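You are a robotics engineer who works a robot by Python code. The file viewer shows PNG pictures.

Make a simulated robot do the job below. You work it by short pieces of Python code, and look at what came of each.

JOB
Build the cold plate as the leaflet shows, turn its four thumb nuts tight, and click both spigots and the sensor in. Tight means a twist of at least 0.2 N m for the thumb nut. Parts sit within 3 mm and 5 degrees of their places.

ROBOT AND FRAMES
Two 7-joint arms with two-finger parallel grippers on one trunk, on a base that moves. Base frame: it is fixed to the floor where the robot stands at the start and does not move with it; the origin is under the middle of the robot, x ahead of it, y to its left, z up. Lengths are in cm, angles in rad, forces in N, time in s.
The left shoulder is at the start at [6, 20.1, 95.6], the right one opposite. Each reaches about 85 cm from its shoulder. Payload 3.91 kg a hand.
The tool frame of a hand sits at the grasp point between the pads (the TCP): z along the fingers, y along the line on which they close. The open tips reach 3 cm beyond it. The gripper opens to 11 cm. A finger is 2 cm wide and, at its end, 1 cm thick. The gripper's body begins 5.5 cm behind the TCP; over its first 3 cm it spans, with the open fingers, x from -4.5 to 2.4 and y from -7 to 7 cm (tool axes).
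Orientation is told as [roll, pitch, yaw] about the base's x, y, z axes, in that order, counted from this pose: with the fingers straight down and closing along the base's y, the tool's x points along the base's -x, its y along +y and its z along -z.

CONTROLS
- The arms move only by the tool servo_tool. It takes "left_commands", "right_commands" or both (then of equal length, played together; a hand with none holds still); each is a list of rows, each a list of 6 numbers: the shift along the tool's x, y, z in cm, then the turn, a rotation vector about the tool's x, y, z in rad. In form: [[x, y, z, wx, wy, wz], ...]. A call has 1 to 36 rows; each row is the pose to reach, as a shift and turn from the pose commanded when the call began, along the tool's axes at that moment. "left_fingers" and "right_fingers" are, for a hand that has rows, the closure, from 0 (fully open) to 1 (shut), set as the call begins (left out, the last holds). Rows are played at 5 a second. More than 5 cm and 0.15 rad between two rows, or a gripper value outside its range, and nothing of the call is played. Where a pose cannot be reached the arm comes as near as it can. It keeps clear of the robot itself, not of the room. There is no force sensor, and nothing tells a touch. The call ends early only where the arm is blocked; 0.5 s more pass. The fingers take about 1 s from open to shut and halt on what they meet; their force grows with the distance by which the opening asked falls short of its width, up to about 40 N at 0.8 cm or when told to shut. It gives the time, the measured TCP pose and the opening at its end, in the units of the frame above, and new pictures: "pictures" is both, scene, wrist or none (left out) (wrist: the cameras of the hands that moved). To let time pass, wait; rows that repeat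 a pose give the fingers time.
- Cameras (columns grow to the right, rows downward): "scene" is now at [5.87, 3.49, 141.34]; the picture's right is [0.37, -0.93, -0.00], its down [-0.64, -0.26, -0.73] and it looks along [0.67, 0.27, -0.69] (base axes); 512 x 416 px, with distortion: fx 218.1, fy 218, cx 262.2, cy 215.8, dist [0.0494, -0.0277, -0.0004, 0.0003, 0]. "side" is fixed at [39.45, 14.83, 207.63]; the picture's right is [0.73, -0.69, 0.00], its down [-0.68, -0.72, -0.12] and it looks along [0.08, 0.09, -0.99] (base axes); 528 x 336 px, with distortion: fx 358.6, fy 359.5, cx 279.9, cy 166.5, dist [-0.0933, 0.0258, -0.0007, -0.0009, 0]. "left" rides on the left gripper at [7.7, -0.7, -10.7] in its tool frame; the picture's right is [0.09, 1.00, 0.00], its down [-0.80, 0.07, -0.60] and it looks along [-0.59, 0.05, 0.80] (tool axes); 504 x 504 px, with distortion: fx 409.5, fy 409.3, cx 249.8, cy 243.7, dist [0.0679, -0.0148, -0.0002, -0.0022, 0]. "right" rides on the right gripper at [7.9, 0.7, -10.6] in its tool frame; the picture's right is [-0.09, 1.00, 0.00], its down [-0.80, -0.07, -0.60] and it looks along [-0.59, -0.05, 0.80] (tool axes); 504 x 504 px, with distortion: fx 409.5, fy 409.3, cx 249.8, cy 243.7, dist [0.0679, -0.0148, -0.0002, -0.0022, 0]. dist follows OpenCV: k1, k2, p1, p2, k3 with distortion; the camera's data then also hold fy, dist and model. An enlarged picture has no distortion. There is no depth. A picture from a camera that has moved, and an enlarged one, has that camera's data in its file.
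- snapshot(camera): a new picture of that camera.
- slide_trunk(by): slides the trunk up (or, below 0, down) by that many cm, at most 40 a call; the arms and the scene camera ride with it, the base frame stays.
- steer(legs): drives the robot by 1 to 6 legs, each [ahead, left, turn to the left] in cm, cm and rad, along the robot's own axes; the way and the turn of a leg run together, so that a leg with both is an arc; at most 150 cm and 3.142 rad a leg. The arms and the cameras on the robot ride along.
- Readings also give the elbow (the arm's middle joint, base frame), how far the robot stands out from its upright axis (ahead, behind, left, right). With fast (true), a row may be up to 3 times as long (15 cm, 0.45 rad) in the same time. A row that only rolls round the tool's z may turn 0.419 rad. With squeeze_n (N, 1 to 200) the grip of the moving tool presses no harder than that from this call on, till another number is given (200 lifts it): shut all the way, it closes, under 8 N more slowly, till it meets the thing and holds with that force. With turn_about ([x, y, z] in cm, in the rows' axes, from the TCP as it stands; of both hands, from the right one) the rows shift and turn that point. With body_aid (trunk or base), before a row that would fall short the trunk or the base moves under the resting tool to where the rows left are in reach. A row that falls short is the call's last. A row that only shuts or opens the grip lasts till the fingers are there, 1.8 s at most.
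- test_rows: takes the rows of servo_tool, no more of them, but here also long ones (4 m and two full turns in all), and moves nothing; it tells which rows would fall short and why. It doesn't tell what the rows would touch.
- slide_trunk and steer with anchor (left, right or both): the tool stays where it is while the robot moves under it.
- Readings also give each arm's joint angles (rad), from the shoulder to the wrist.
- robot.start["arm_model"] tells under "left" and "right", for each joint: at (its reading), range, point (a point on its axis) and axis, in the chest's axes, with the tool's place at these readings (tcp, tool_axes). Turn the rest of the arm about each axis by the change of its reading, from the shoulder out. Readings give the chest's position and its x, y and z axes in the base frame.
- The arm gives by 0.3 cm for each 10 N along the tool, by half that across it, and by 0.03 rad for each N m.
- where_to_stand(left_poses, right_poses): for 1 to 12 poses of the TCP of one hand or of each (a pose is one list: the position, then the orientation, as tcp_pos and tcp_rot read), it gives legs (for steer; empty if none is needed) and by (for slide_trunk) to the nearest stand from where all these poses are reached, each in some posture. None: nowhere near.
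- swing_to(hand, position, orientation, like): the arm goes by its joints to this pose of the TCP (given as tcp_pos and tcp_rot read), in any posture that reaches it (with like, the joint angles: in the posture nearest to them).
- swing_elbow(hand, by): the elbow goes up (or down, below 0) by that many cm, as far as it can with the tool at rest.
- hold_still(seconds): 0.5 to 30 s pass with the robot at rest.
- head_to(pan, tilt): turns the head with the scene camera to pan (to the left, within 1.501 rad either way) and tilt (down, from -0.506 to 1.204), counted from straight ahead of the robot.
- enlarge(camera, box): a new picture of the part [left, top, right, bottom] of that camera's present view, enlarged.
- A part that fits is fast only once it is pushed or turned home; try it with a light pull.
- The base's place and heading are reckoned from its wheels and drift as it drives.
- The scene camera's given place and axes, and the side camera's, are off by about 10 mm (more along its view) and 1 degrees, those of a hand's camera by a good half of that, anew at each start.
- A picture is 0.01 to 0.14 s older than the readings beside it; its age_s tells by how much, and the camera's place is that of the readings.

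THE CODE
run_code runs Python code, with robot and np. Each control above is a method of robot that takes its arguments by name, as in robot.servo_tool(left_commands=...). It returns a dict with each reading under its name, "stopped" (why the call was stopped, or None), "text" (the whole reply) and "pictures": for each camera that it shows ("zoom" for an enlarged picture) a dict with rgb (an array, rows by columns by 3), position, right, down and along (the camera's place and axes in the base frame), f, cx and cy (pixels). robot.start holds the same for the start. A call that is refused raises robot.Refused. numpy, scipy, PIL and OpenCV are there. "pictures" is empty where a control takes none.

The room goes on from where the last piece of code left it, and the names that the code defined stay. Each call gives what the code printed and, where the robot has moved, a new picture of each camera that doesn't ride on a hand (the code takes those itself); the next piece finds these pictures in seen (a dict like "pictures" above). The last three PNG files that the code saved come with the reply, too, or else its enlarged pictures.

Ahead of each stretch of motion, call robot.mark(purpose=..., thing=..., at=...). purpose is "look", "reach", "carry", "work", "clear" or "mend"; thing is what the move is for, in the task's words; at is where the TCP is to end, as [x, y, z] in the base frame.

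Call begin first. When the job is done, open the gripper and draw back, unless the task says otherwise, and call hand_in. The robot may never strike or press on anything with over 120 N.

Request:
begin()

```text
The code runs in /workdir/runs/start0.
clock: 0.0
left_tcp_pos: [39.63, 20.34, 107.51]
left_tcp_rot: [0.0, 0.002, 0.002]
left_finger_gap: 11.02
left_joint angles: [-0.255, 0.124, 0.07, 1.545, -0.34, 1.587, 0.337]
left_elbow: [9.76, 30.62, 127.41]
right_tcp_pos: [39.41, -20.68, 107.34]
right_tcp_rot: [0.0, 0.002, -0.001]
right_finger_gap: 11.01
right_joint angles: [-0.19, 0.115, 0.131, 1.552, -0.347, 1.588, 0.335]
right_elbow: [9.73, -31.15, 127.44]
trunk travel left (down, up): [-40.0, 19.0]
robot x, y, heading: [0.02, -0.36, -0.0]
stands out: [44.4, 28.7, 37.8, 38.1]
chest position: [0.19, 0.03, 95.54]
chest axes: [[1.0, 0.0, -0.0013], [0.0, 1.0, 0.0], [0.0013, 0.0, 1.0]]
head pan, tilt: [0.382, 0.756]
at 0 s; pictures: scene, side
```

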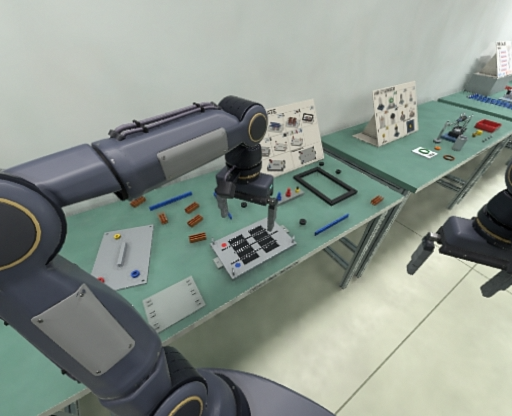

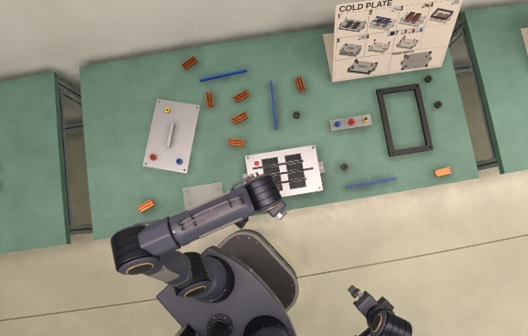

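```python
import json
print(robot.start.keys())
print(robot.start["text"])
print(robot.start["arm_model"])
from PIL import Image
def save(p,name,scale=1):
    im=Image.fromarray(p['rgb'] if isinstance(p,dict) else p)
    if scale!=1: im=im.resize((int(im.width*scale),int(im.height*scale)),Image.LANCZOS)
    im.save(name)
r=robot.enlarge(camera="side",box=[320,0,470,90]); print(r['text']); save(r['pictures']['zoom'],'a.png')
r=robot.enlarge(camera="scene",box=[255,95,335,180]); save(r['pictures']['zoom'],'b.png')
print({k:v for k,v in r['pictures']['zoom'].items() if k!='rgb'}, r['pictures']['zoom']['rgb'].shape)
```

```text
dict_keys(['stopped', 'text', 'clock', 'left_tcp_pos', 'left_tcp_rot', 'left_finger_gap', 'left_joint angles', 'left_elbow', 'right_tcp_pos', 'right_tcp_rot', 'right_finger_gap', 'right_joint angles', 'right_elbow', 'trunk travel left (down, up)', 'robot x, y, heading', 'stands out', 'chest position', 'chest axes', 'head pan, tilt', 'pictures', 'arm_model'])
clock: 0.0
left_tcp_pos: [39.63, 20.34, 107.51]
left_tcp_rot: [0.0, 0.002, 0.002]
left_finger_gap: 11.02
left_joint angles: [-0.255, 0.124, 0.07, 1.545, -0.34, 1.587, 0.337]
left_elbow: [9.76, 30.62, 127.41]
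right_tcp_pos: [39.41, -20.68, 107.34]
right_tcp_rot: [0.0, 0.002, -0.001]
right_finger_gap: 11.01
right_joint angles: [-0.19, 0.115, 0.131, 1.552, -0.347, 1.588, 0.335]
right_elbow: [9.73, -31.15, 127.44]
trunk travel left (down, up): [-40.0, 19.0]
robot x, y, heading: [0.02, -0.36, -0.0]
stands out: [44.4, 28.7, 37.8, 38.1]
chest position: [0.19, 0.03, 95.54]
chest axes: [[1.0, 0.0, -0.0013], [0.0, 1.0, 0.0], [0.0013, 0.0, 1.0]]
head pan, tilt: [0.382, 0.756]
{'left': {'at': [-0.25429, 0.12462, 0.06912, 1.54462, -0.33999, 1.58703, 0.3372], 'range': [[-2.25147, 2.25147], [-1.46608, 2.05949], [-2.56563, 2.56563], [0.03491, 2.6529], [-2.86234, 2.86234], [-2.00713, 2.00713], [-3.00197, 3.00197]], 'point': [[5.89, 14.62, -15.09], [5.87, 20.14, 0.03], [7.08, 23.29, 9.59], [9.9, 30.65, 31.9], [19.32, 27.34, 32.08], [39.34, 20.32, 32.46], [39.35, 20.33, 25.46]], 'axis': [[-0.0012, 0.3429, 0.9394], [0.252, 0.9092, -0.3316], [-0.1191, -0.3109, -0.943], [0.3177, 0.8879, -0.3328], [-0.9435, 0.3309, -0.0178], [0.3309, 0.9437, 0.0006], [-0.0016, -0.0001, 1.0]], 'slides': [False, False, False, False, False, False, False], 'tcp': [39.37, 20.33, 11.96], 'tool_axes': [[-1.0, 0.0, -0.0016], [0.0, 1.0, 0.0001], [0.0016, 0.0001, -1.0]]}, 'right': {'at': [-0.19024, 0.11606, 0.1316, 1.55125, -0.34662, 1.58912, 0.3351], 'range': [[-2.25147, 2.25147], [-1.46608, 2.05949], [-2.56563, 2.56563], [0.03491, 2.6529], [-2.86234, 2.86234], [-2.00713, 2.00713], [-3.00197, 3.00197]], 'point': [[5.89, -14.62, -15.09], [5.87, -20.14, 0.03], [7.01, -23.39, 9.57], [9.67, -30.96, 31.83], [19.1, -27.67, 32.02], [39.13, -20.7, 32.45], [39.14, -20.69, 25.45]], 'axis': [[0.0012, 0.3429, -0.9394], [-0.1895, 0.9224, 0.3365], [0.1124, -0.32, 0.9407], [-0.3158, 0.8861, 0.3392], [0.9442, 0.3289, 0.0198], [-0.329, 0.9443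, -0.0004], [0.0016, 0.0002, -1.0]], 'slides': [False, False, False, False, False, False, False], 'tcp': [39.17, -20.69, 11.95], 'tool_axes': [[-1.0, -0.0001, -0.0016], [-0.0001, 1.0, 0.0001], [0.0016, 0.0002, -1.0]]}}
3.33 times; it has an f, cx and cy of its own
{'position': array([  5.87,   3.49, 141.34]), 'right': array([ 3.727e-01, -9.280e-01, -5.000e-04]), 'down': array([-0.6376, -0.2557, -0.7267]), 'along': array([ 0.6742,  0.2711, -0.687 ]), 'f': 1083.9, 'cx': 94.0, 'cy': 592.6, 'age_s': 0.039} (416, 512, 3)
at 0 s; pictures: a.png, b.png
```

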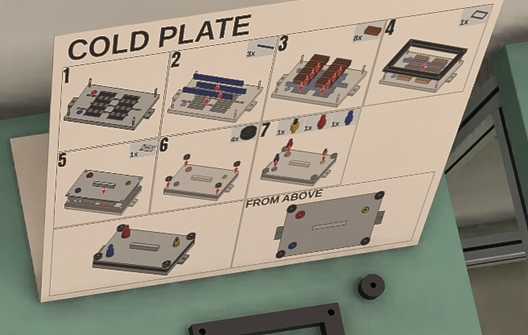

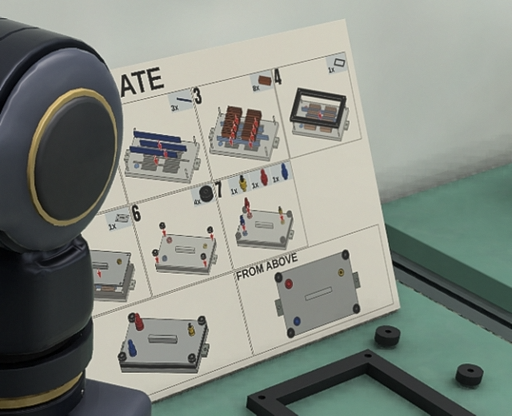

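```python
def zoom(cam,box,name=None,scale=1):
    r=robot.enlarge(camera=cam,box=box); p=r['pictures']['zoom']
    if name: save(p,name,scale)
    return p
zoom("side",[334,8,400,50],'a.png',2)
zoom("side",[392,0,458,42],'b.png',2)
zoom("side",[334,36,400,78],'c.png',2)
```

```text
at 0 s; pictures: a.png, b.png, c.png
```

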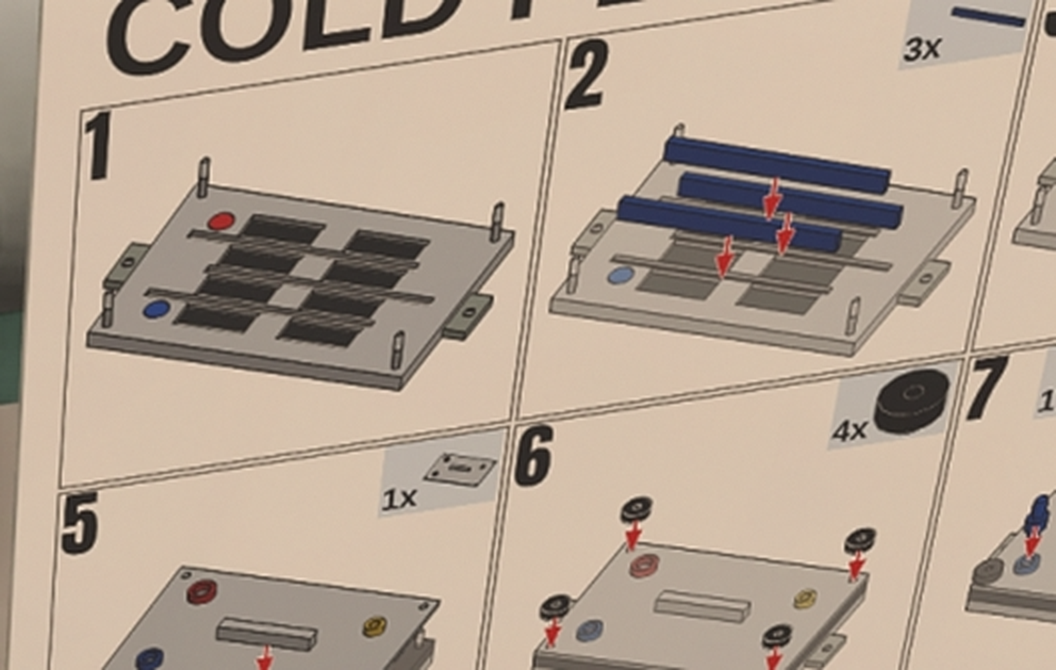

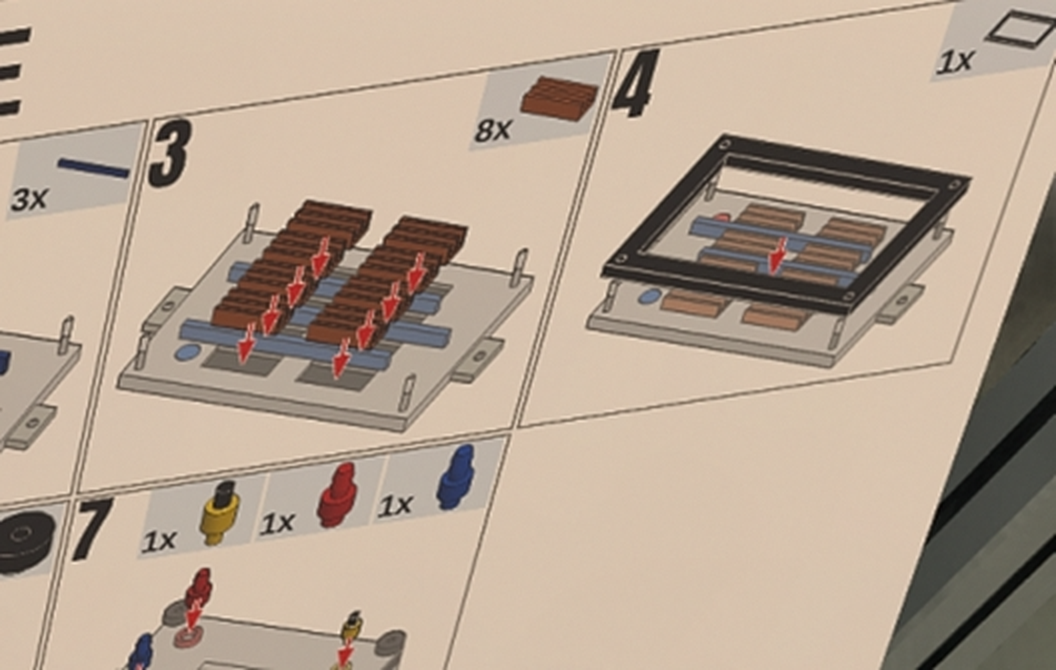

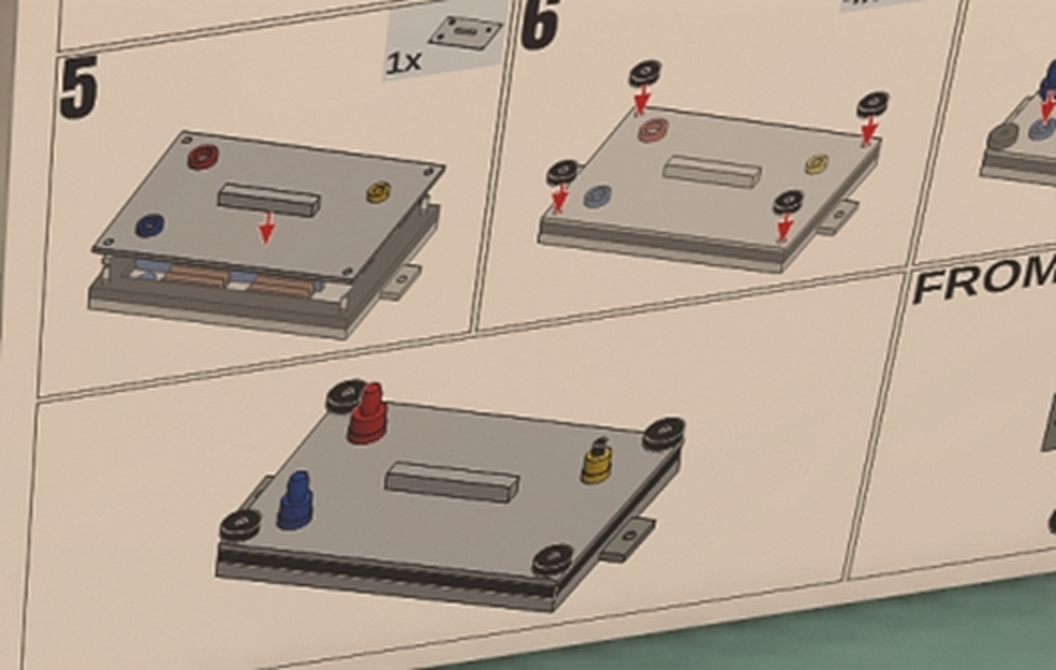

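```python
zoom("side",[130,45,330,172],'a.png',2)
zoom("side",[280,65,480,192],'b.png',2)
zoom("side",[230,135,340,205],'c.png',2)
```

```text
at 0 s; pictures: a.png, b.png, c.png
```

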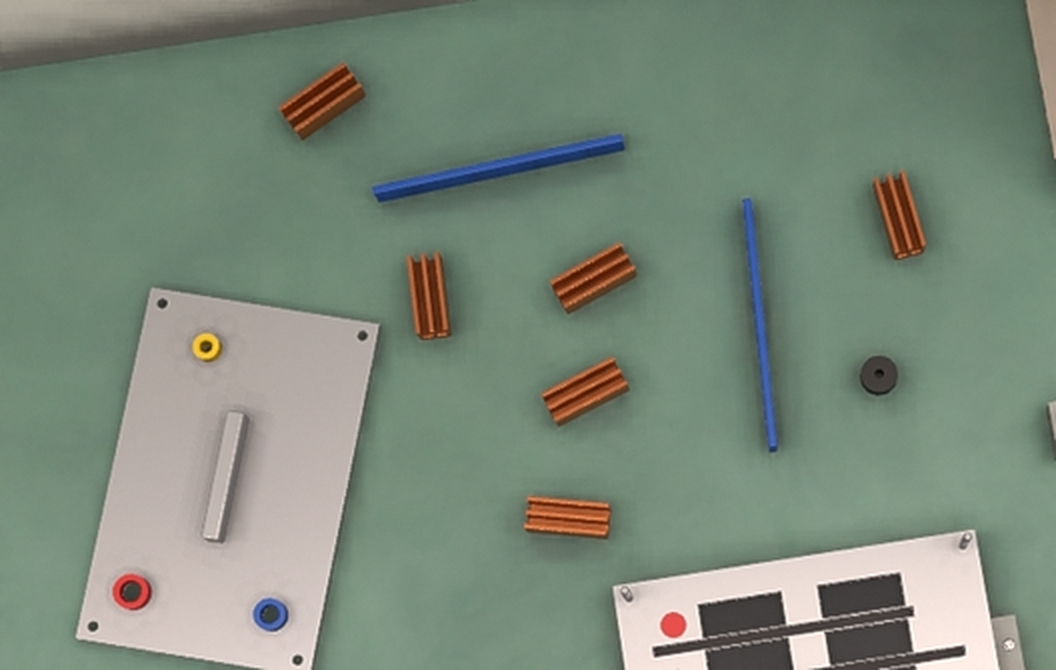

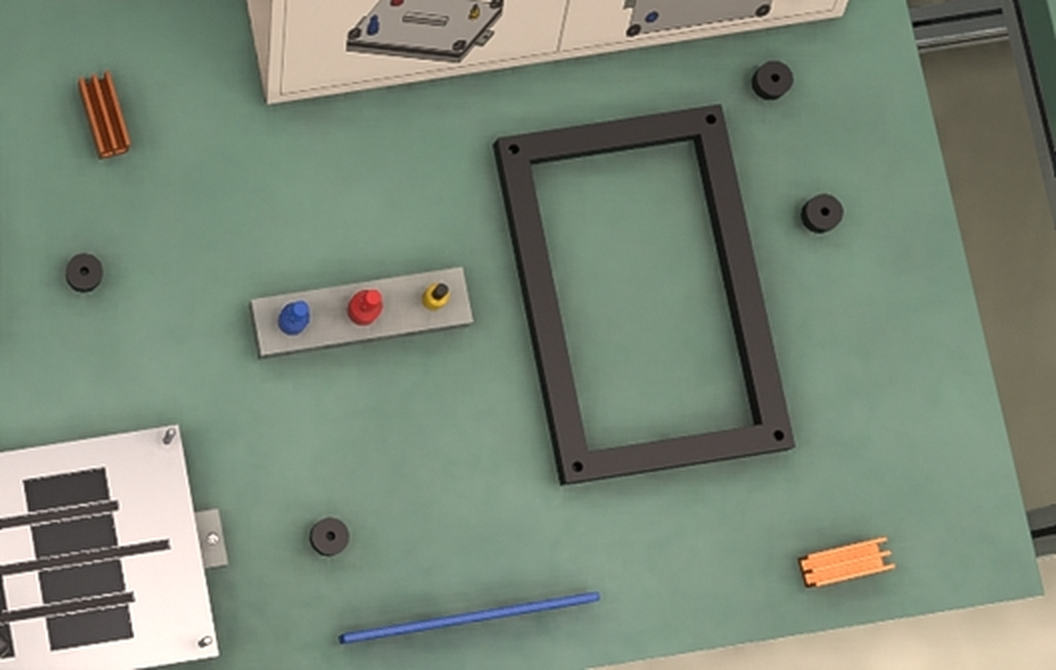

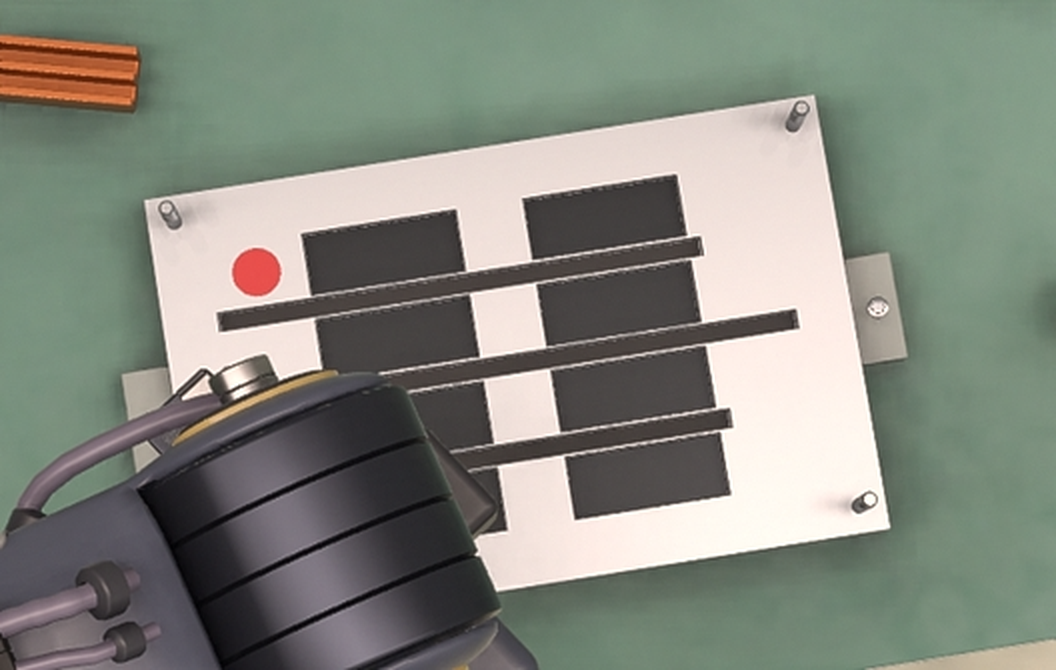

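```python
zoom("scene",[205,215,305,295],'a.png',2)
r=robot.snapshot(camera="left"); print(r['text']); save(r['pictures']['left'],'b.png',2)
print({k:v for k,v in r['pictures']['left'].items() if k!='rgb'})
zoom("scene",[85,185,225,345],'c.png',2)
for c in ['scene','side']: print({k:v for k,v in robot.start['pictures'][c].items() if k!='rgb'})
```

```text
taken
{'position': array([ 31.9 ,  19.52, 118.06]), 'right': array([-8.840e-02,  9.961e-01, -1.000e-04]), 'down': array([0.8007, 0.0712, 0.5948]), 'along': array([ 0.5925,  0.0524, -0.8039]), 'f': 409.5, 'cx': 249.8, 'cy': 243.7, 'fy': 409.3, 'dist': array([ 0.0679, -0.0148, -0.0002, -0.0022,  0.    ]), 'model': 'radial', 'age_s': 0.042}
{'position': array([  5.87,   3.49, 141.34]), 'right': array([ 3.727e-01, -9.280e-01, -5.000e-04]), 'down': array([-0.6376, -0.2557, -0.7267]), 'along': array([ 0.6742,  0.2711, -0.687 ]), 'f': 218.1, 'cx': 262.2, 'cy': 215.8, 'fy': 218.0, 'dist': array([ 0.0494, -0.0277, -0.0004,  0.0003,  0.    ]), 'model': 'radial', 'age_s': 0.039}
{'position': array([ 39.45,  14.83, 207.63]), 'right': array([ 0.7254, -0.6884,  0.    ]), 'down': array([-0.6833, -0.72  , -0.1216]), 'along': array([ 0.0837,  0.0882, -0.9926]), 'f': 358.6, 'cx': 279.9, 'cy': 166.5, 'fy': 359.5, 'dist': array([-0.0933,  0.0258, -0.0007, -0.0009,  0.    ]), 'model': 'radial', 'age_s': 0.035}
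at 0 s; pictures: a.png, b.png, c.png
```

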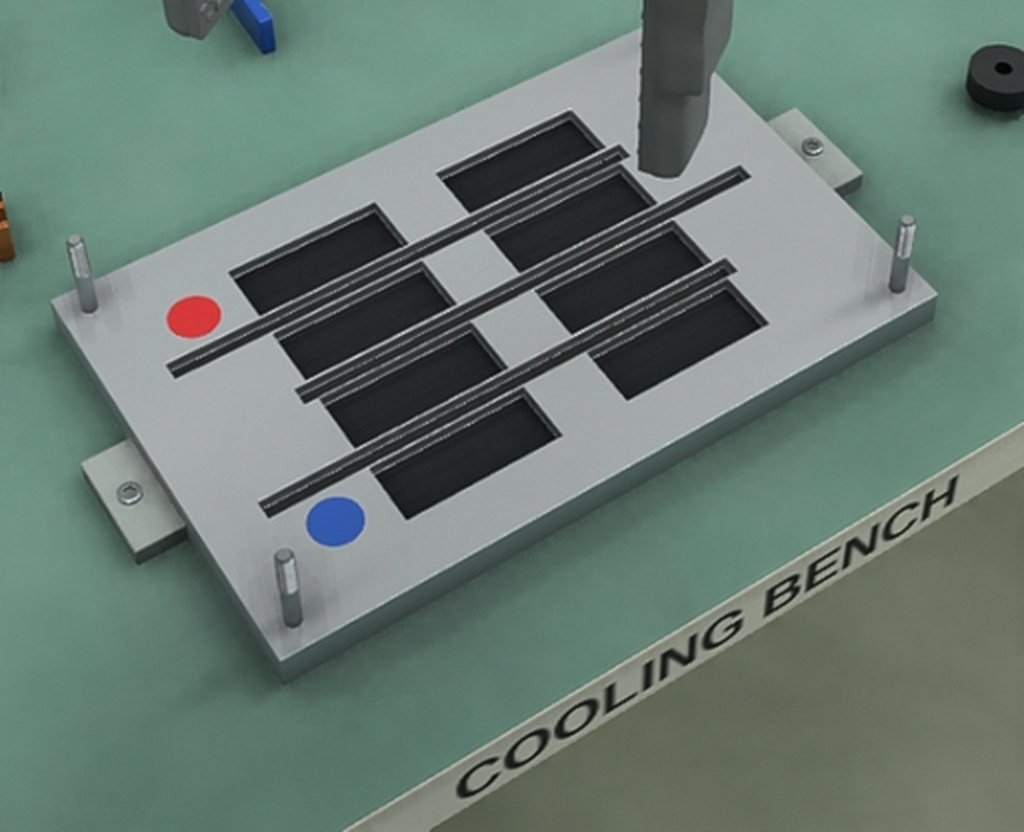

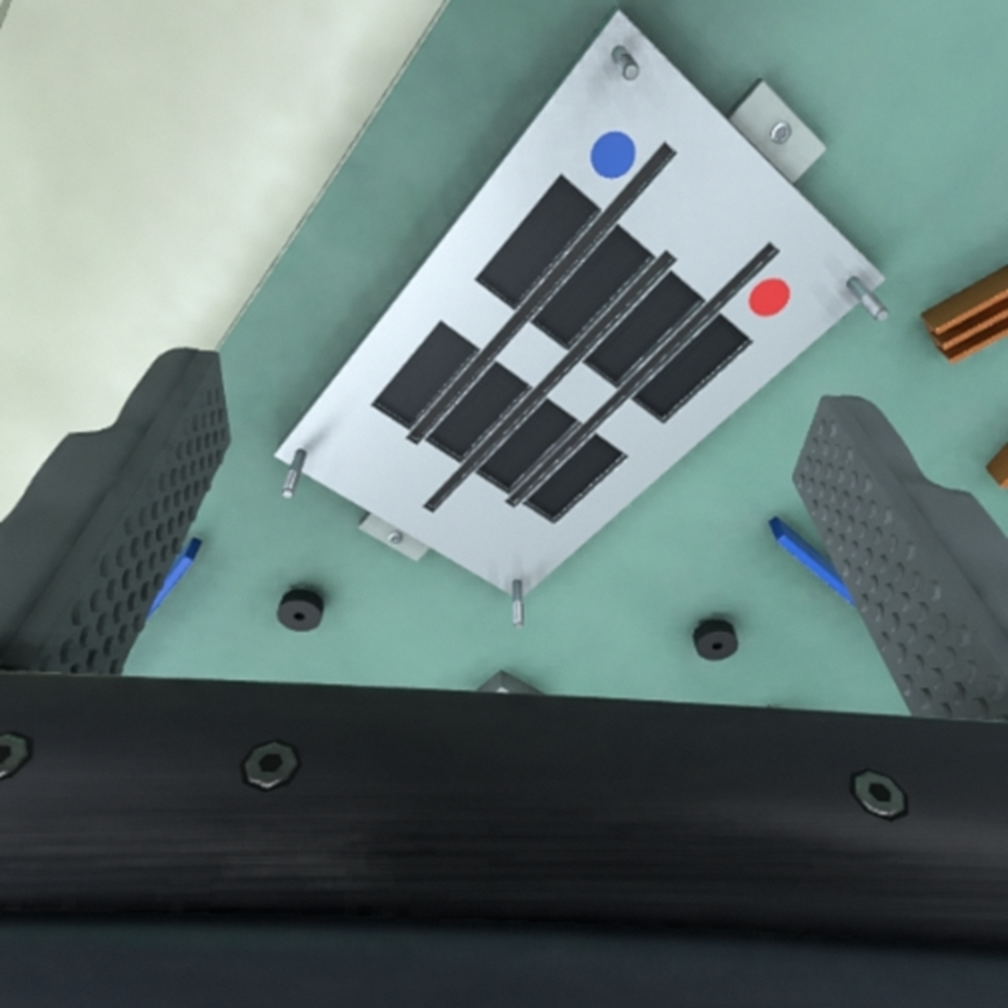

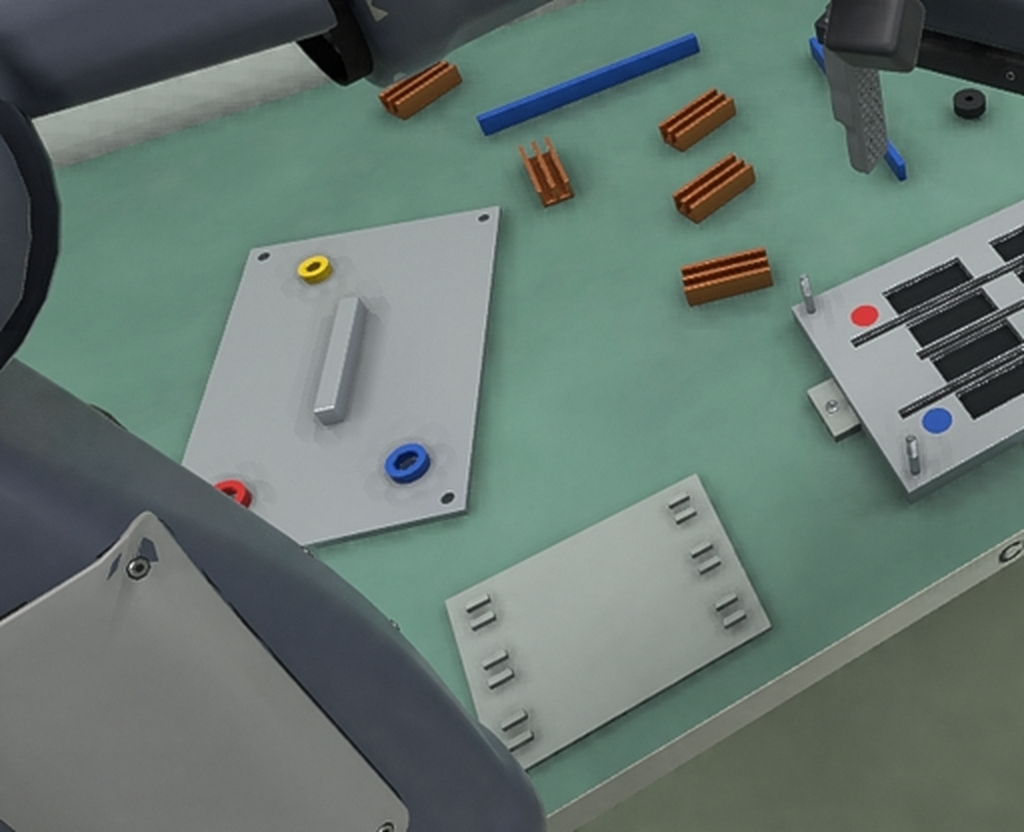

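```python
lib = r'''
import numpy as np, cv2, pickle, os
from PIL import Image, ImageDraw
from scipy.spatial.transform import Rotation as Rot
from scipy.optimize import least_squares
np.set_printoptions(precision=3,suppress=True,linewidth=160)
def save(p,name,scale=1):
    im=Image.fromarray(p['rgb'] if isinstance(p,dict) else p)
    if scale!=1: im=im.resize((int(im.width*scale),int(im.height*scale)),Image.LANCZOS)
    im.save(name)
def camR(p):
    M=np.array([p['right'],p['down'],p['along']],float).T
    U,S,Vt=np.linalg.svd(M); return U@Vt
def Kof(p):
    return np.array([[p['f'],0,p['cx']],[0,p.get('fy',p['f']),p['cy']],[0,0,1.]])
def Dof(p):
    return np.array(p.get('dist',np.zeros(5)),float)
def norm_pts(p,uv):
    uv=np.array(uv,float).reshape(-1,1,2)
    return cv2.undistortPointsIter(uv,Kof(p),Dof(p),None,None,(cv2.TERM_CRITERIA_COUNT|cv2.TERM_CRITERIA_EPS,50,1e-10)).reshape(-1,2)
def rays(p,uv):
    n=norm_pts(p,uv); d=np.c_[n,np.ones(len(n))]@camR(p).T
    return d/np.linalg.norm(d,axis=1,keepdims=True)
def onz(p,uv,z):
    d=rays(p,uv); o=np.array(p['position'],float)
    t=(np.array(z)-o[2])/d[:,2]
    return o+d*t[:,None]
def proj(p,X):
    X=np.array(X,float).reshape(-1,3)
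    c=(X-np.array(p['position']))@camR(p)
    x=c[:,0]/c[:,2]; y=c[:,1]/c[:,2]
    k1,k2,p1,p2,k3=Dof(p); r2=x*x+y*y; s=1+k1*r2+k2*r2*r2+k3*r2**3
    xd=x*s+2*p1*x*y+p2*(r2+2*x*x); yd=y*s+p1*(r2+2*y*y)+2*p2*x*y
    return np.c_[xd*p['f']+p['cx'],yd*p.get('fy',p['f'])+p['cy']]
def tri(obs):
    A=np.zeros((3,3));b=np.zeros(3);L=[]
    for p,uv in obs:
        d=rays(p,[uv])[0];o=np.array(p['position'],float);M=np.eye(3)-np.outer(d,d);A+=M;b+=M@o;L.append((M,o))
    X=np.linalg.solve(A,b)
    return X,[float(np.linalg.norm(M@(X-o))) for M,o in L]
R0=np.diag([-1.,1.,-1.])
def rpy2R(r): return Rot.from_euler('xyz',r).as_matrix()@R0
def R2rpy(R): return Rot.from_matrix(R@R0.T).as_euler('xyz')
'''
open('lib.py','w').write(lib); exec(lib)
S0=robot.start['pictures']; L0=r['pictures']['left']
def blob(p,uv,rad,fn):
    im=p['rgb'].astype(float); u,v=int(uv[0]),int(uv[1])
    sub=im[v-rad:v+rad+1,u-rad:u+rad+1]; w=fn(sub); w=np.clip(w,0,None)
    w=np.clip(w/w.max()*1.4-0.2,0,1)
    yy,xx=np.mgrid[v-rad:v+rad+1,u-rad:u+rad+1]
    return np.array([(w*xx).sum()/w.sum(),(w*yy).sum()/w.sum()])
red=lambda s:s[...,0]-s[...,1]; blue=lambda s:s[...,2]-s[...,0]
zs=zoom("scene",[205,215,305,295]); zd=zoom("side",[230,135,340,205])
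o=[(zs,blob(zs,(97,158),20,red)),(zd,blob(zd,(128,135),20,red)),(L0,blob(L0,(385,148),14,red))]
print([x[1] for x in o]); print(tri(o),tri(o[:2]),tri(o[1:]),tri([o[0],o[2]]))
o=[(zs,blob(zs,(167,260),20,blue)),(L0,blob(L0,(306,77),14,blue))]
print(tri(o))
o=[(zs,(406,73)),(zd,(438.5,153.5)),(L0,(197.5,268.5))]
print(tri(o),tri(o[:2]),tri(o[1:]),tri([o[0],o[2]]))
```

```text
[array([ 96.508, 158.004]), array([127.819, 135.681]), array([384.209, 148.229])]
(array([44.863, 32.5  , 83.941]), [0.6734760795627642, 0.3160208614713454, 0.7052430611182513]) (array([44.593, 32.575, 83.544]), [0.36931137715137075, 0.3693113771513939]) (array([44.714, 31.826, 86.094]), [0.08216023136577566, 0.08216023136578561]) (array([47.335, 34.682, 79.361]), [0.3658314596919114, 0.36583145969190584])
(array([40.785, 25.582, 81.022]), [0.4824733720480173, 0.48247337204801327])
(array([60.339, 16.184, 83.486]), [0.7495973315992795, 0.48984916264634076, 0.7378425936118536]) (array([60.358, 16.131, 82.59 ]), [0.44831619643104503, 0.44831619643103493]) (array([60.193, 16.077, 84.669]), [0.3960974034774594, 0.3960974034774594]) (array([60.887, 16.47 , 82.875]), [0.6949305403962843, 0.6949305403962945])
at 0 s; pictures: 013_zoom.png, 014_zoom.png
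```

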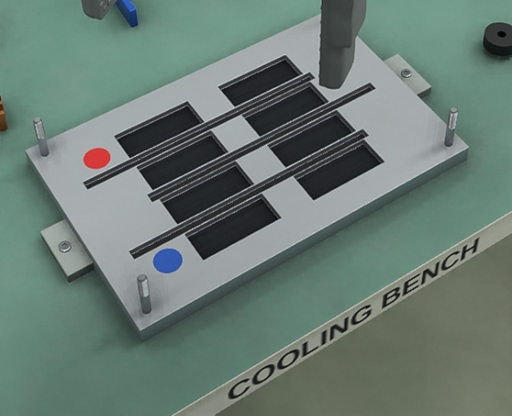

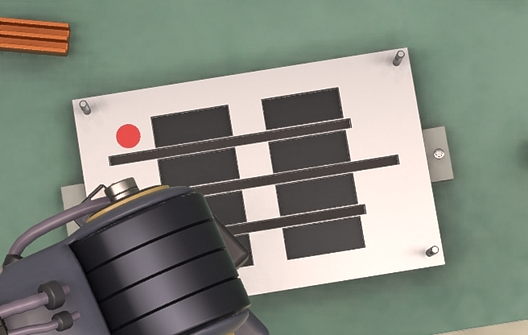

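```python
zt=82.3
P=onz(S0['side'],[(79,63),(461,25),(479,175),(94,239)],zt); print(P)
for a,b in [(3,2),(0,1),(3,0)]:
    d=P[b]-P[a]; print(np.linalg.norm(d),np.arctan2(d[1],d[0]))
lib2=r'''
def ortho(ps,org,ang,xr,yr,z,res=0.05,grid=None):
    # picture: right = local u axis (at angle ang), up = local v axis
    u=np.array([np.cos(ang),np.sin(ang),0]);v=np.array([-np.sin(ang),np.cos(ang),0])
    xs=np.arange(xr[0],xr[1],res);ys=np.arange(yr[1],yr[0],-res)
    XX,YY=np.meshgrid(xs,ys)
    W=np.array([org[0],org[1],z])+XX[...,None]*u+YY[...,None]*v
    out=np.zeros(XX.shape+(3,),np.uint8);best=np.full(XX.shape,0.)
    for p in ps:
        uv=proj(p,W.reshape(-1,3)).reshape(XX.shape+(2,)).astype(np.float32)
        h,w=p['rgb'].shape[:2]
        m=np.minimum(np.minimum(uv[...,0],w-1-uv[...,0]),np.minimum(uv[...,1],h-1-uv[...,1]))
        im=cv2.remap(p['rgb'],uv[...,0],uv[...,1],cv2.INTER_CUBIC)
        k=m>best; out[k]=im[k]; best[k]=m[k]
    if grid:
        for x in np.arange(np.ceil(xr[0]/grid)*grid,xr[1],grid):
            c=int(round((x-xr[0])/res)); cv2.line(out,(c,0),(c,12),(255,255,0),1); cv2.putText(out,'%g'%x,(c+2,24),0,0.45,(255,255,0),1)
            for y in np.arange(np.ceil(yr[0]/grid)*grid,yr[1],grid):
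                cv2.drawMarker(out,(c,int(round((yr[1]-y)/res))),(255,255,0),0,5,1)
        for y in np.arange(np.ceil(yr[0]/grid)*grid,yr[1],grid):
            c=int(round((yr[1]-y)/res)); cv2.line(out,(0,c),(12,c),(255,255,0),1); cv2.putText(out,'%g'%y,(14,c+4),0,0.45,(255,255,0),1)
    return out
'''
open('lib.py','a').write(lib2); exec(lib2)
SIDE0=[]
for x in range(90,470,76):
    for y in range(30,230,48):
        SIDE0.append(zoom("side",[x,y,x+88,y+56]))
Q=onz(zd,[(72.5,100),(407.5,47.5),(445,264)],83.5); print(Q)
d=Q[1]-Q[0]; ang=np.arctan2(d[1],d[0]); print(ang,np.linalg.norm(d),np.linalg.norm(Q[2]-Q[1])); C=(Q[0]+Q[2])/2; print(C)
save(ortho([S0['side']],C,ang,(-72,68),(-45,50),zt,0.1,10),'a.png')
save(ortho(SIDE0,C,ang,(-62,62),(-18,44),zt,0.07,10),'b.png')
```

```text
[[ 22.003 106.714  82.3  ]
 [138.223  17.62   82.3  ]
 [100.106 -25.865  82.3  ]
 [-15.266  52.432  82.3  ]]
139.43180802424453 -0.59625270510859
146.44103961168236 -0.6540361389186778
65.84420867297996 0.9691349185728492
[[43.64  36.976 83.5  ]
 [64.163 22.881 83.5  ]
 [55.042  9.603 83.5  ]]
-0.601796760085774 24.8960182186543 16.109576208593978
[49.341 23.289 83.5  ]
at 0 s; pictures: a.png, b.png
```

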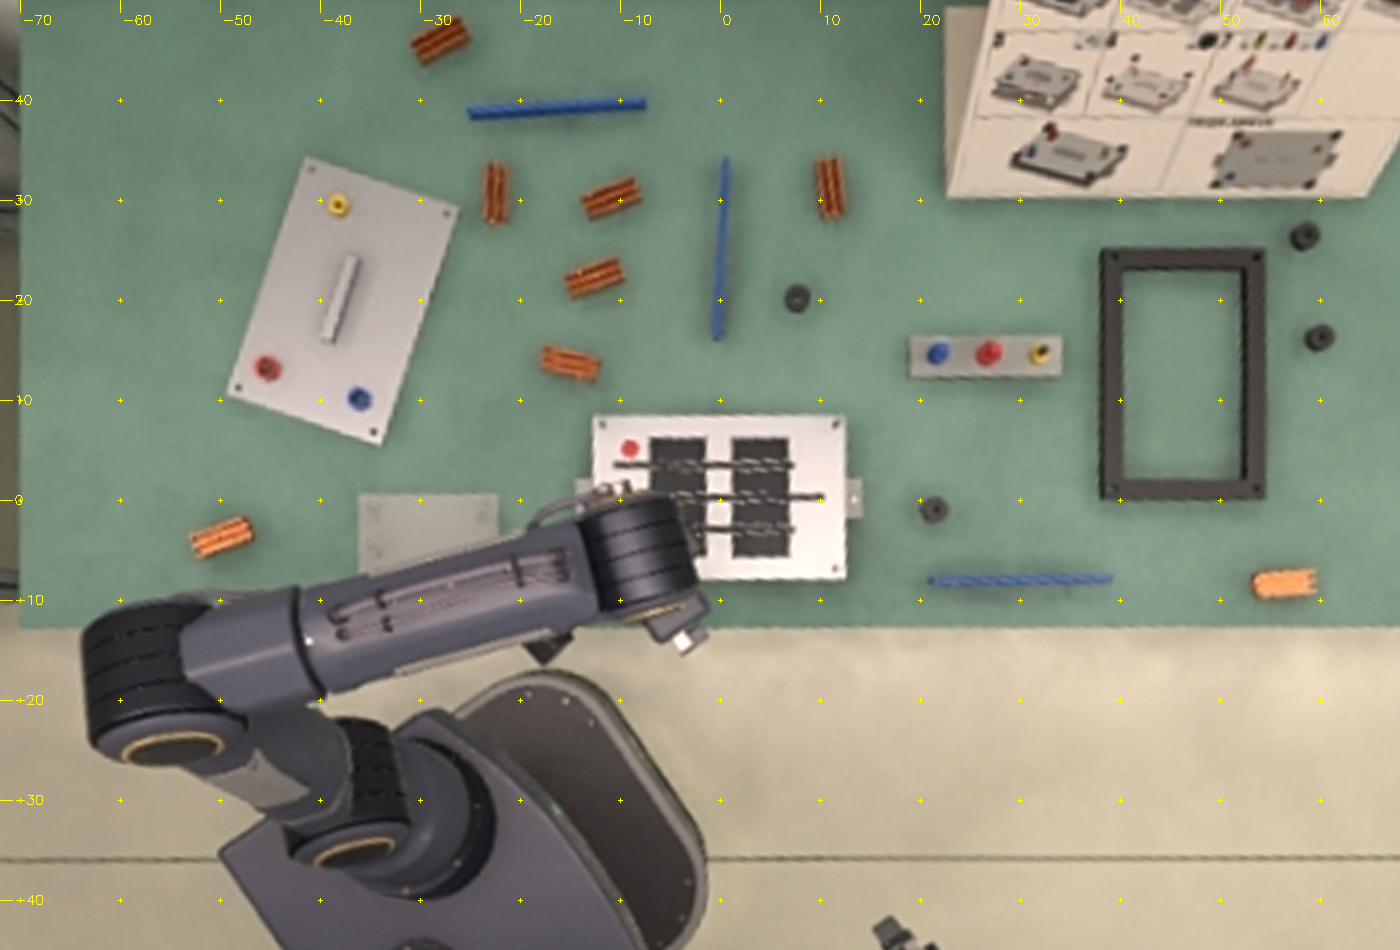

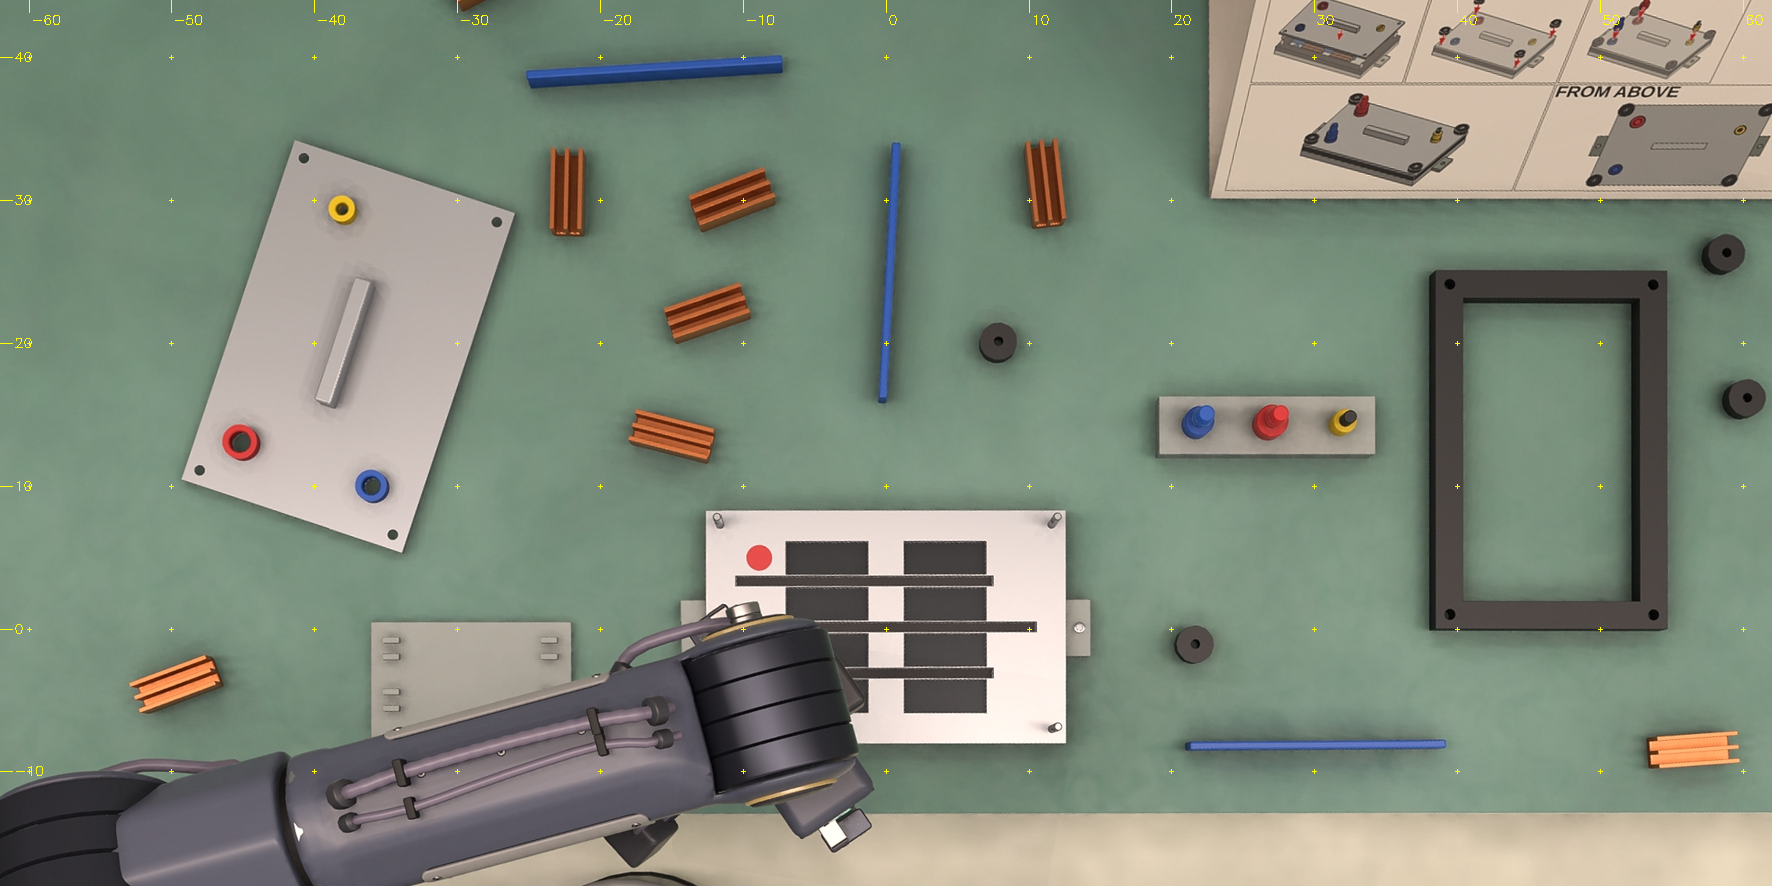

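```python
zoom("side",[140,205,346,336],'a.png',2)
zoom("scene",[130,190,410,416],'b.png',2)
U=np.array([np.cos(ang),np.sin(ang),0]);V=np.array([-np.sin(ang),np.cos(ang),0])
def W(u,v,z): return np.array([C[0],C[1],0])+u*U+v*V+np.array([0,0,z])
def T(X): X=np.array(X,float); d=X-np.array([C[0],C[1],0]); return np.stack([d@U,d@V,X[...,2]],-1)
hd=ang+np.pi/2
print(T([0,0,0]))
def wts(l=None,r=None):
    kw={}
    if l: kw['left_poses']=[list(W(*q[:3]))+[0,0,hd+q[3]] for q in l]
    if r: kw['right_poses']=[list(W(*q[:3]))+[0,0,hd+q[3]] for q in r]
    x=robot.where_to_stand(**kw); print(x['text']); return x
x=wts(l=[(-28,46,85.6,0.45)])
print(x.keys())
x=wts(l=[(-28,46,85.6,0.45),(0,0,87,0)])
x=wts(l=[(-28,46,85.6,0.45),(0,0,87,0)],r=[(0,0,87,0),(30,-8,86,1.57)])
```

```text
[-27.488 -47.131   0.   ]
legs: [[15.0, 22.5, 0.0]]
by: -10.0
dict_keys(['stopped', 'text', 'legs', 'by', 'pictures'])
legs: [[15.0, 22.5, 0.0]]
by: -10.0
legs: [[22.5, 15.0, 0.0]]
by: -10.0
at 0 s; pictures: scene, side, a.png, b.png
```

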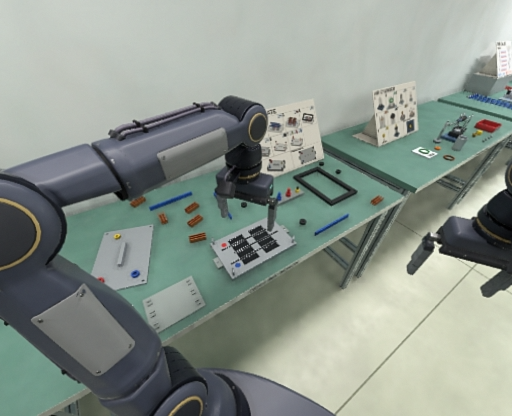

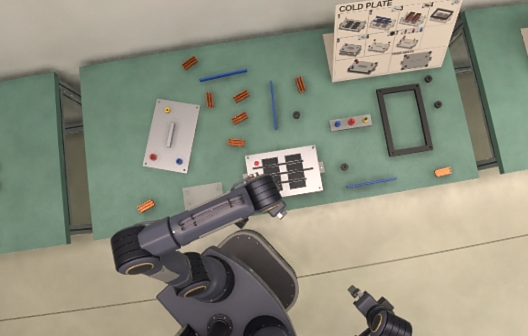

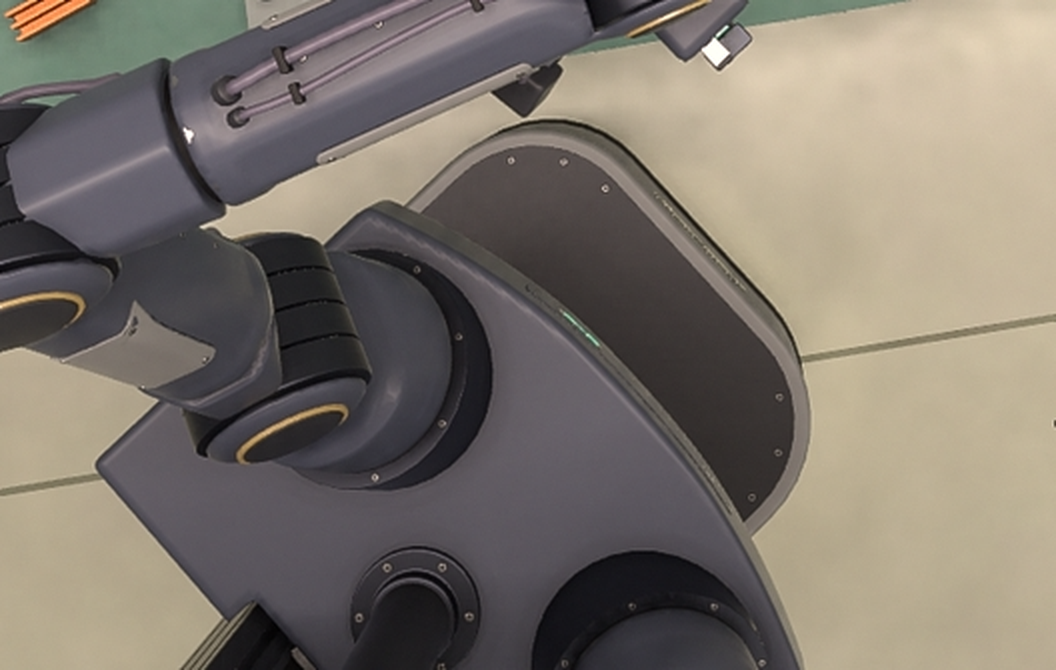

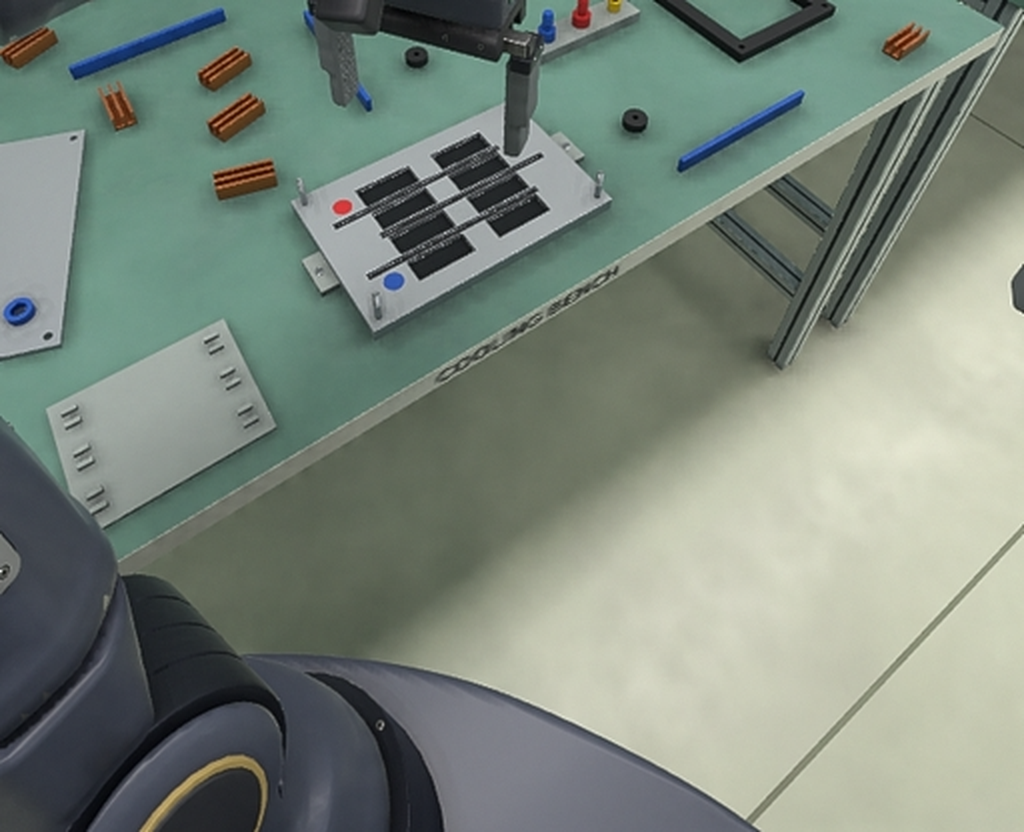

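```python
zr=[zoom("side",b) for b in ([140,205,346,336],[200,220,310,290],[200,266,310,336])]
save(ortho(zr[:1],(0,0),0,(-25,40),(-25,35),79.0,0.07,5),'a.png')
save(ortho(zr[:1],(0,0),0,(-25,40),(-25,35),25.0,0.07,5),'b.png')
zoom("side",[215,230,290,300],'c.png',2)
```

```text
at 0 s; pictures: a.png, b.png, c.png
```

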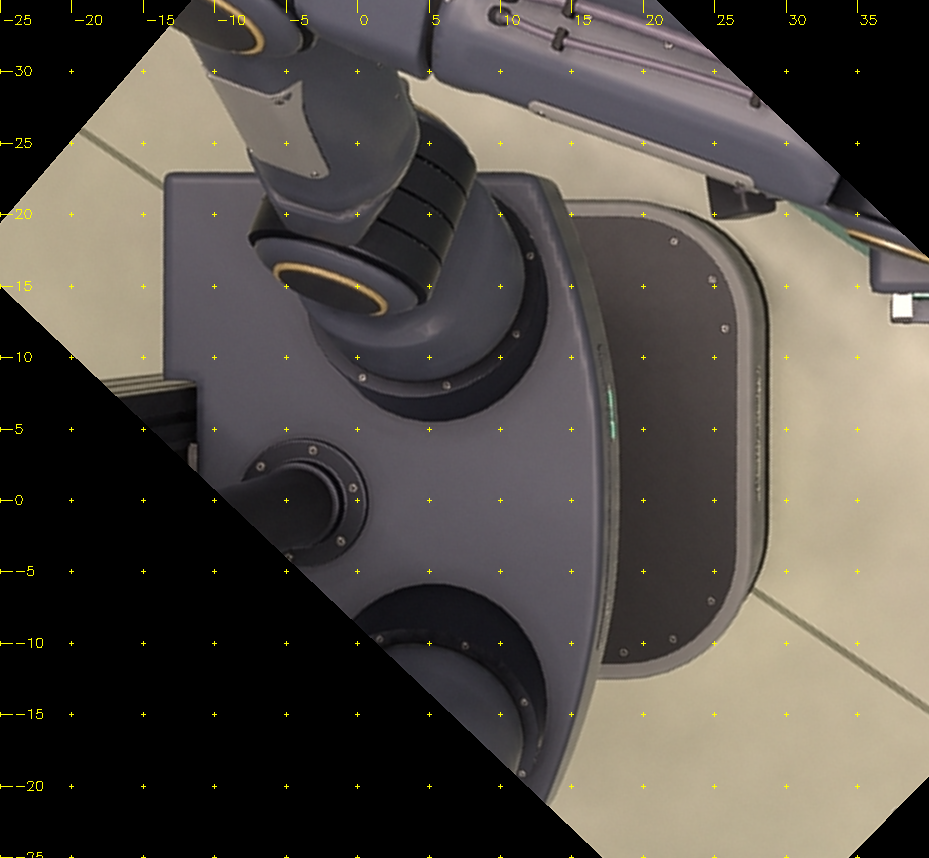

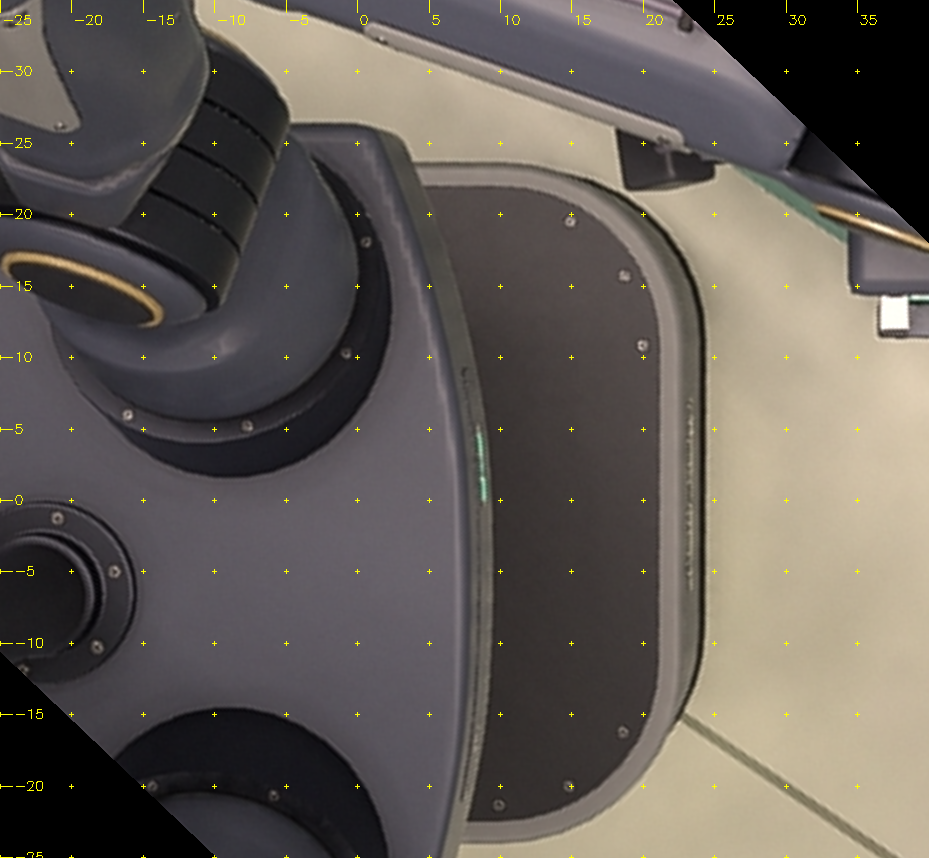

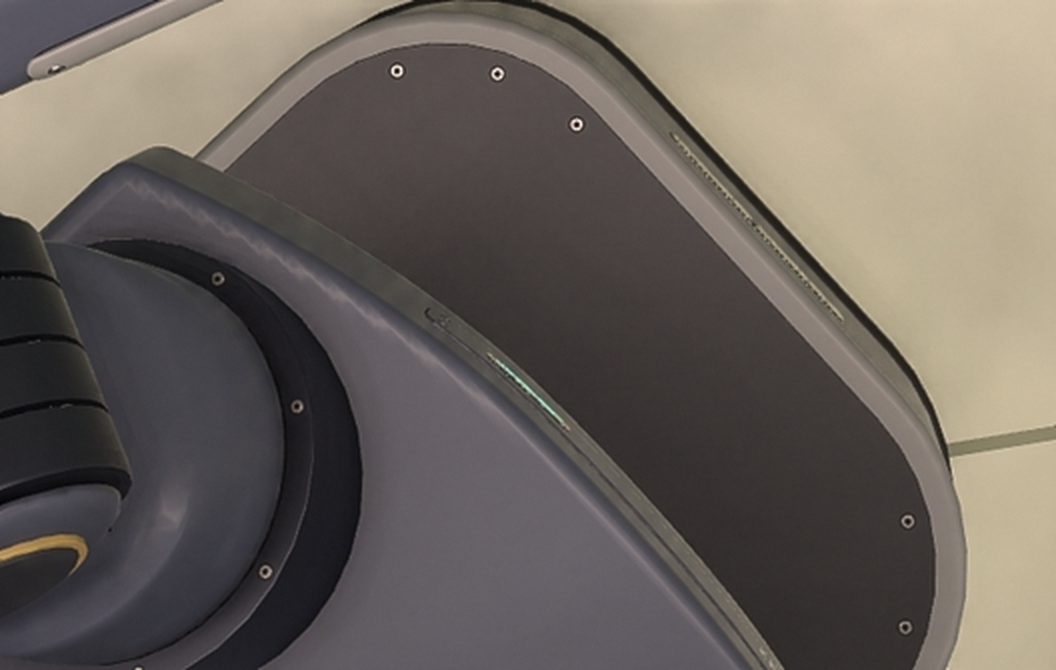

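```python
LZ0=[]
for x in range(130,460,72):
    for y in range(0,320,72):
        LZ0.append(zoom("left",[x,y,x+84,y+84]))
save(ortho(LZ0,C,ang,(-16,16),(-10,10),83.5,0.02,2),'a.png')
zoom("left",[380,110,504,234],'b.png',2)
zoom("scene",[212,235,254,280],'c.png',2)
```

```text
at 0 s; pictures: a.png, b.png, c.png
```

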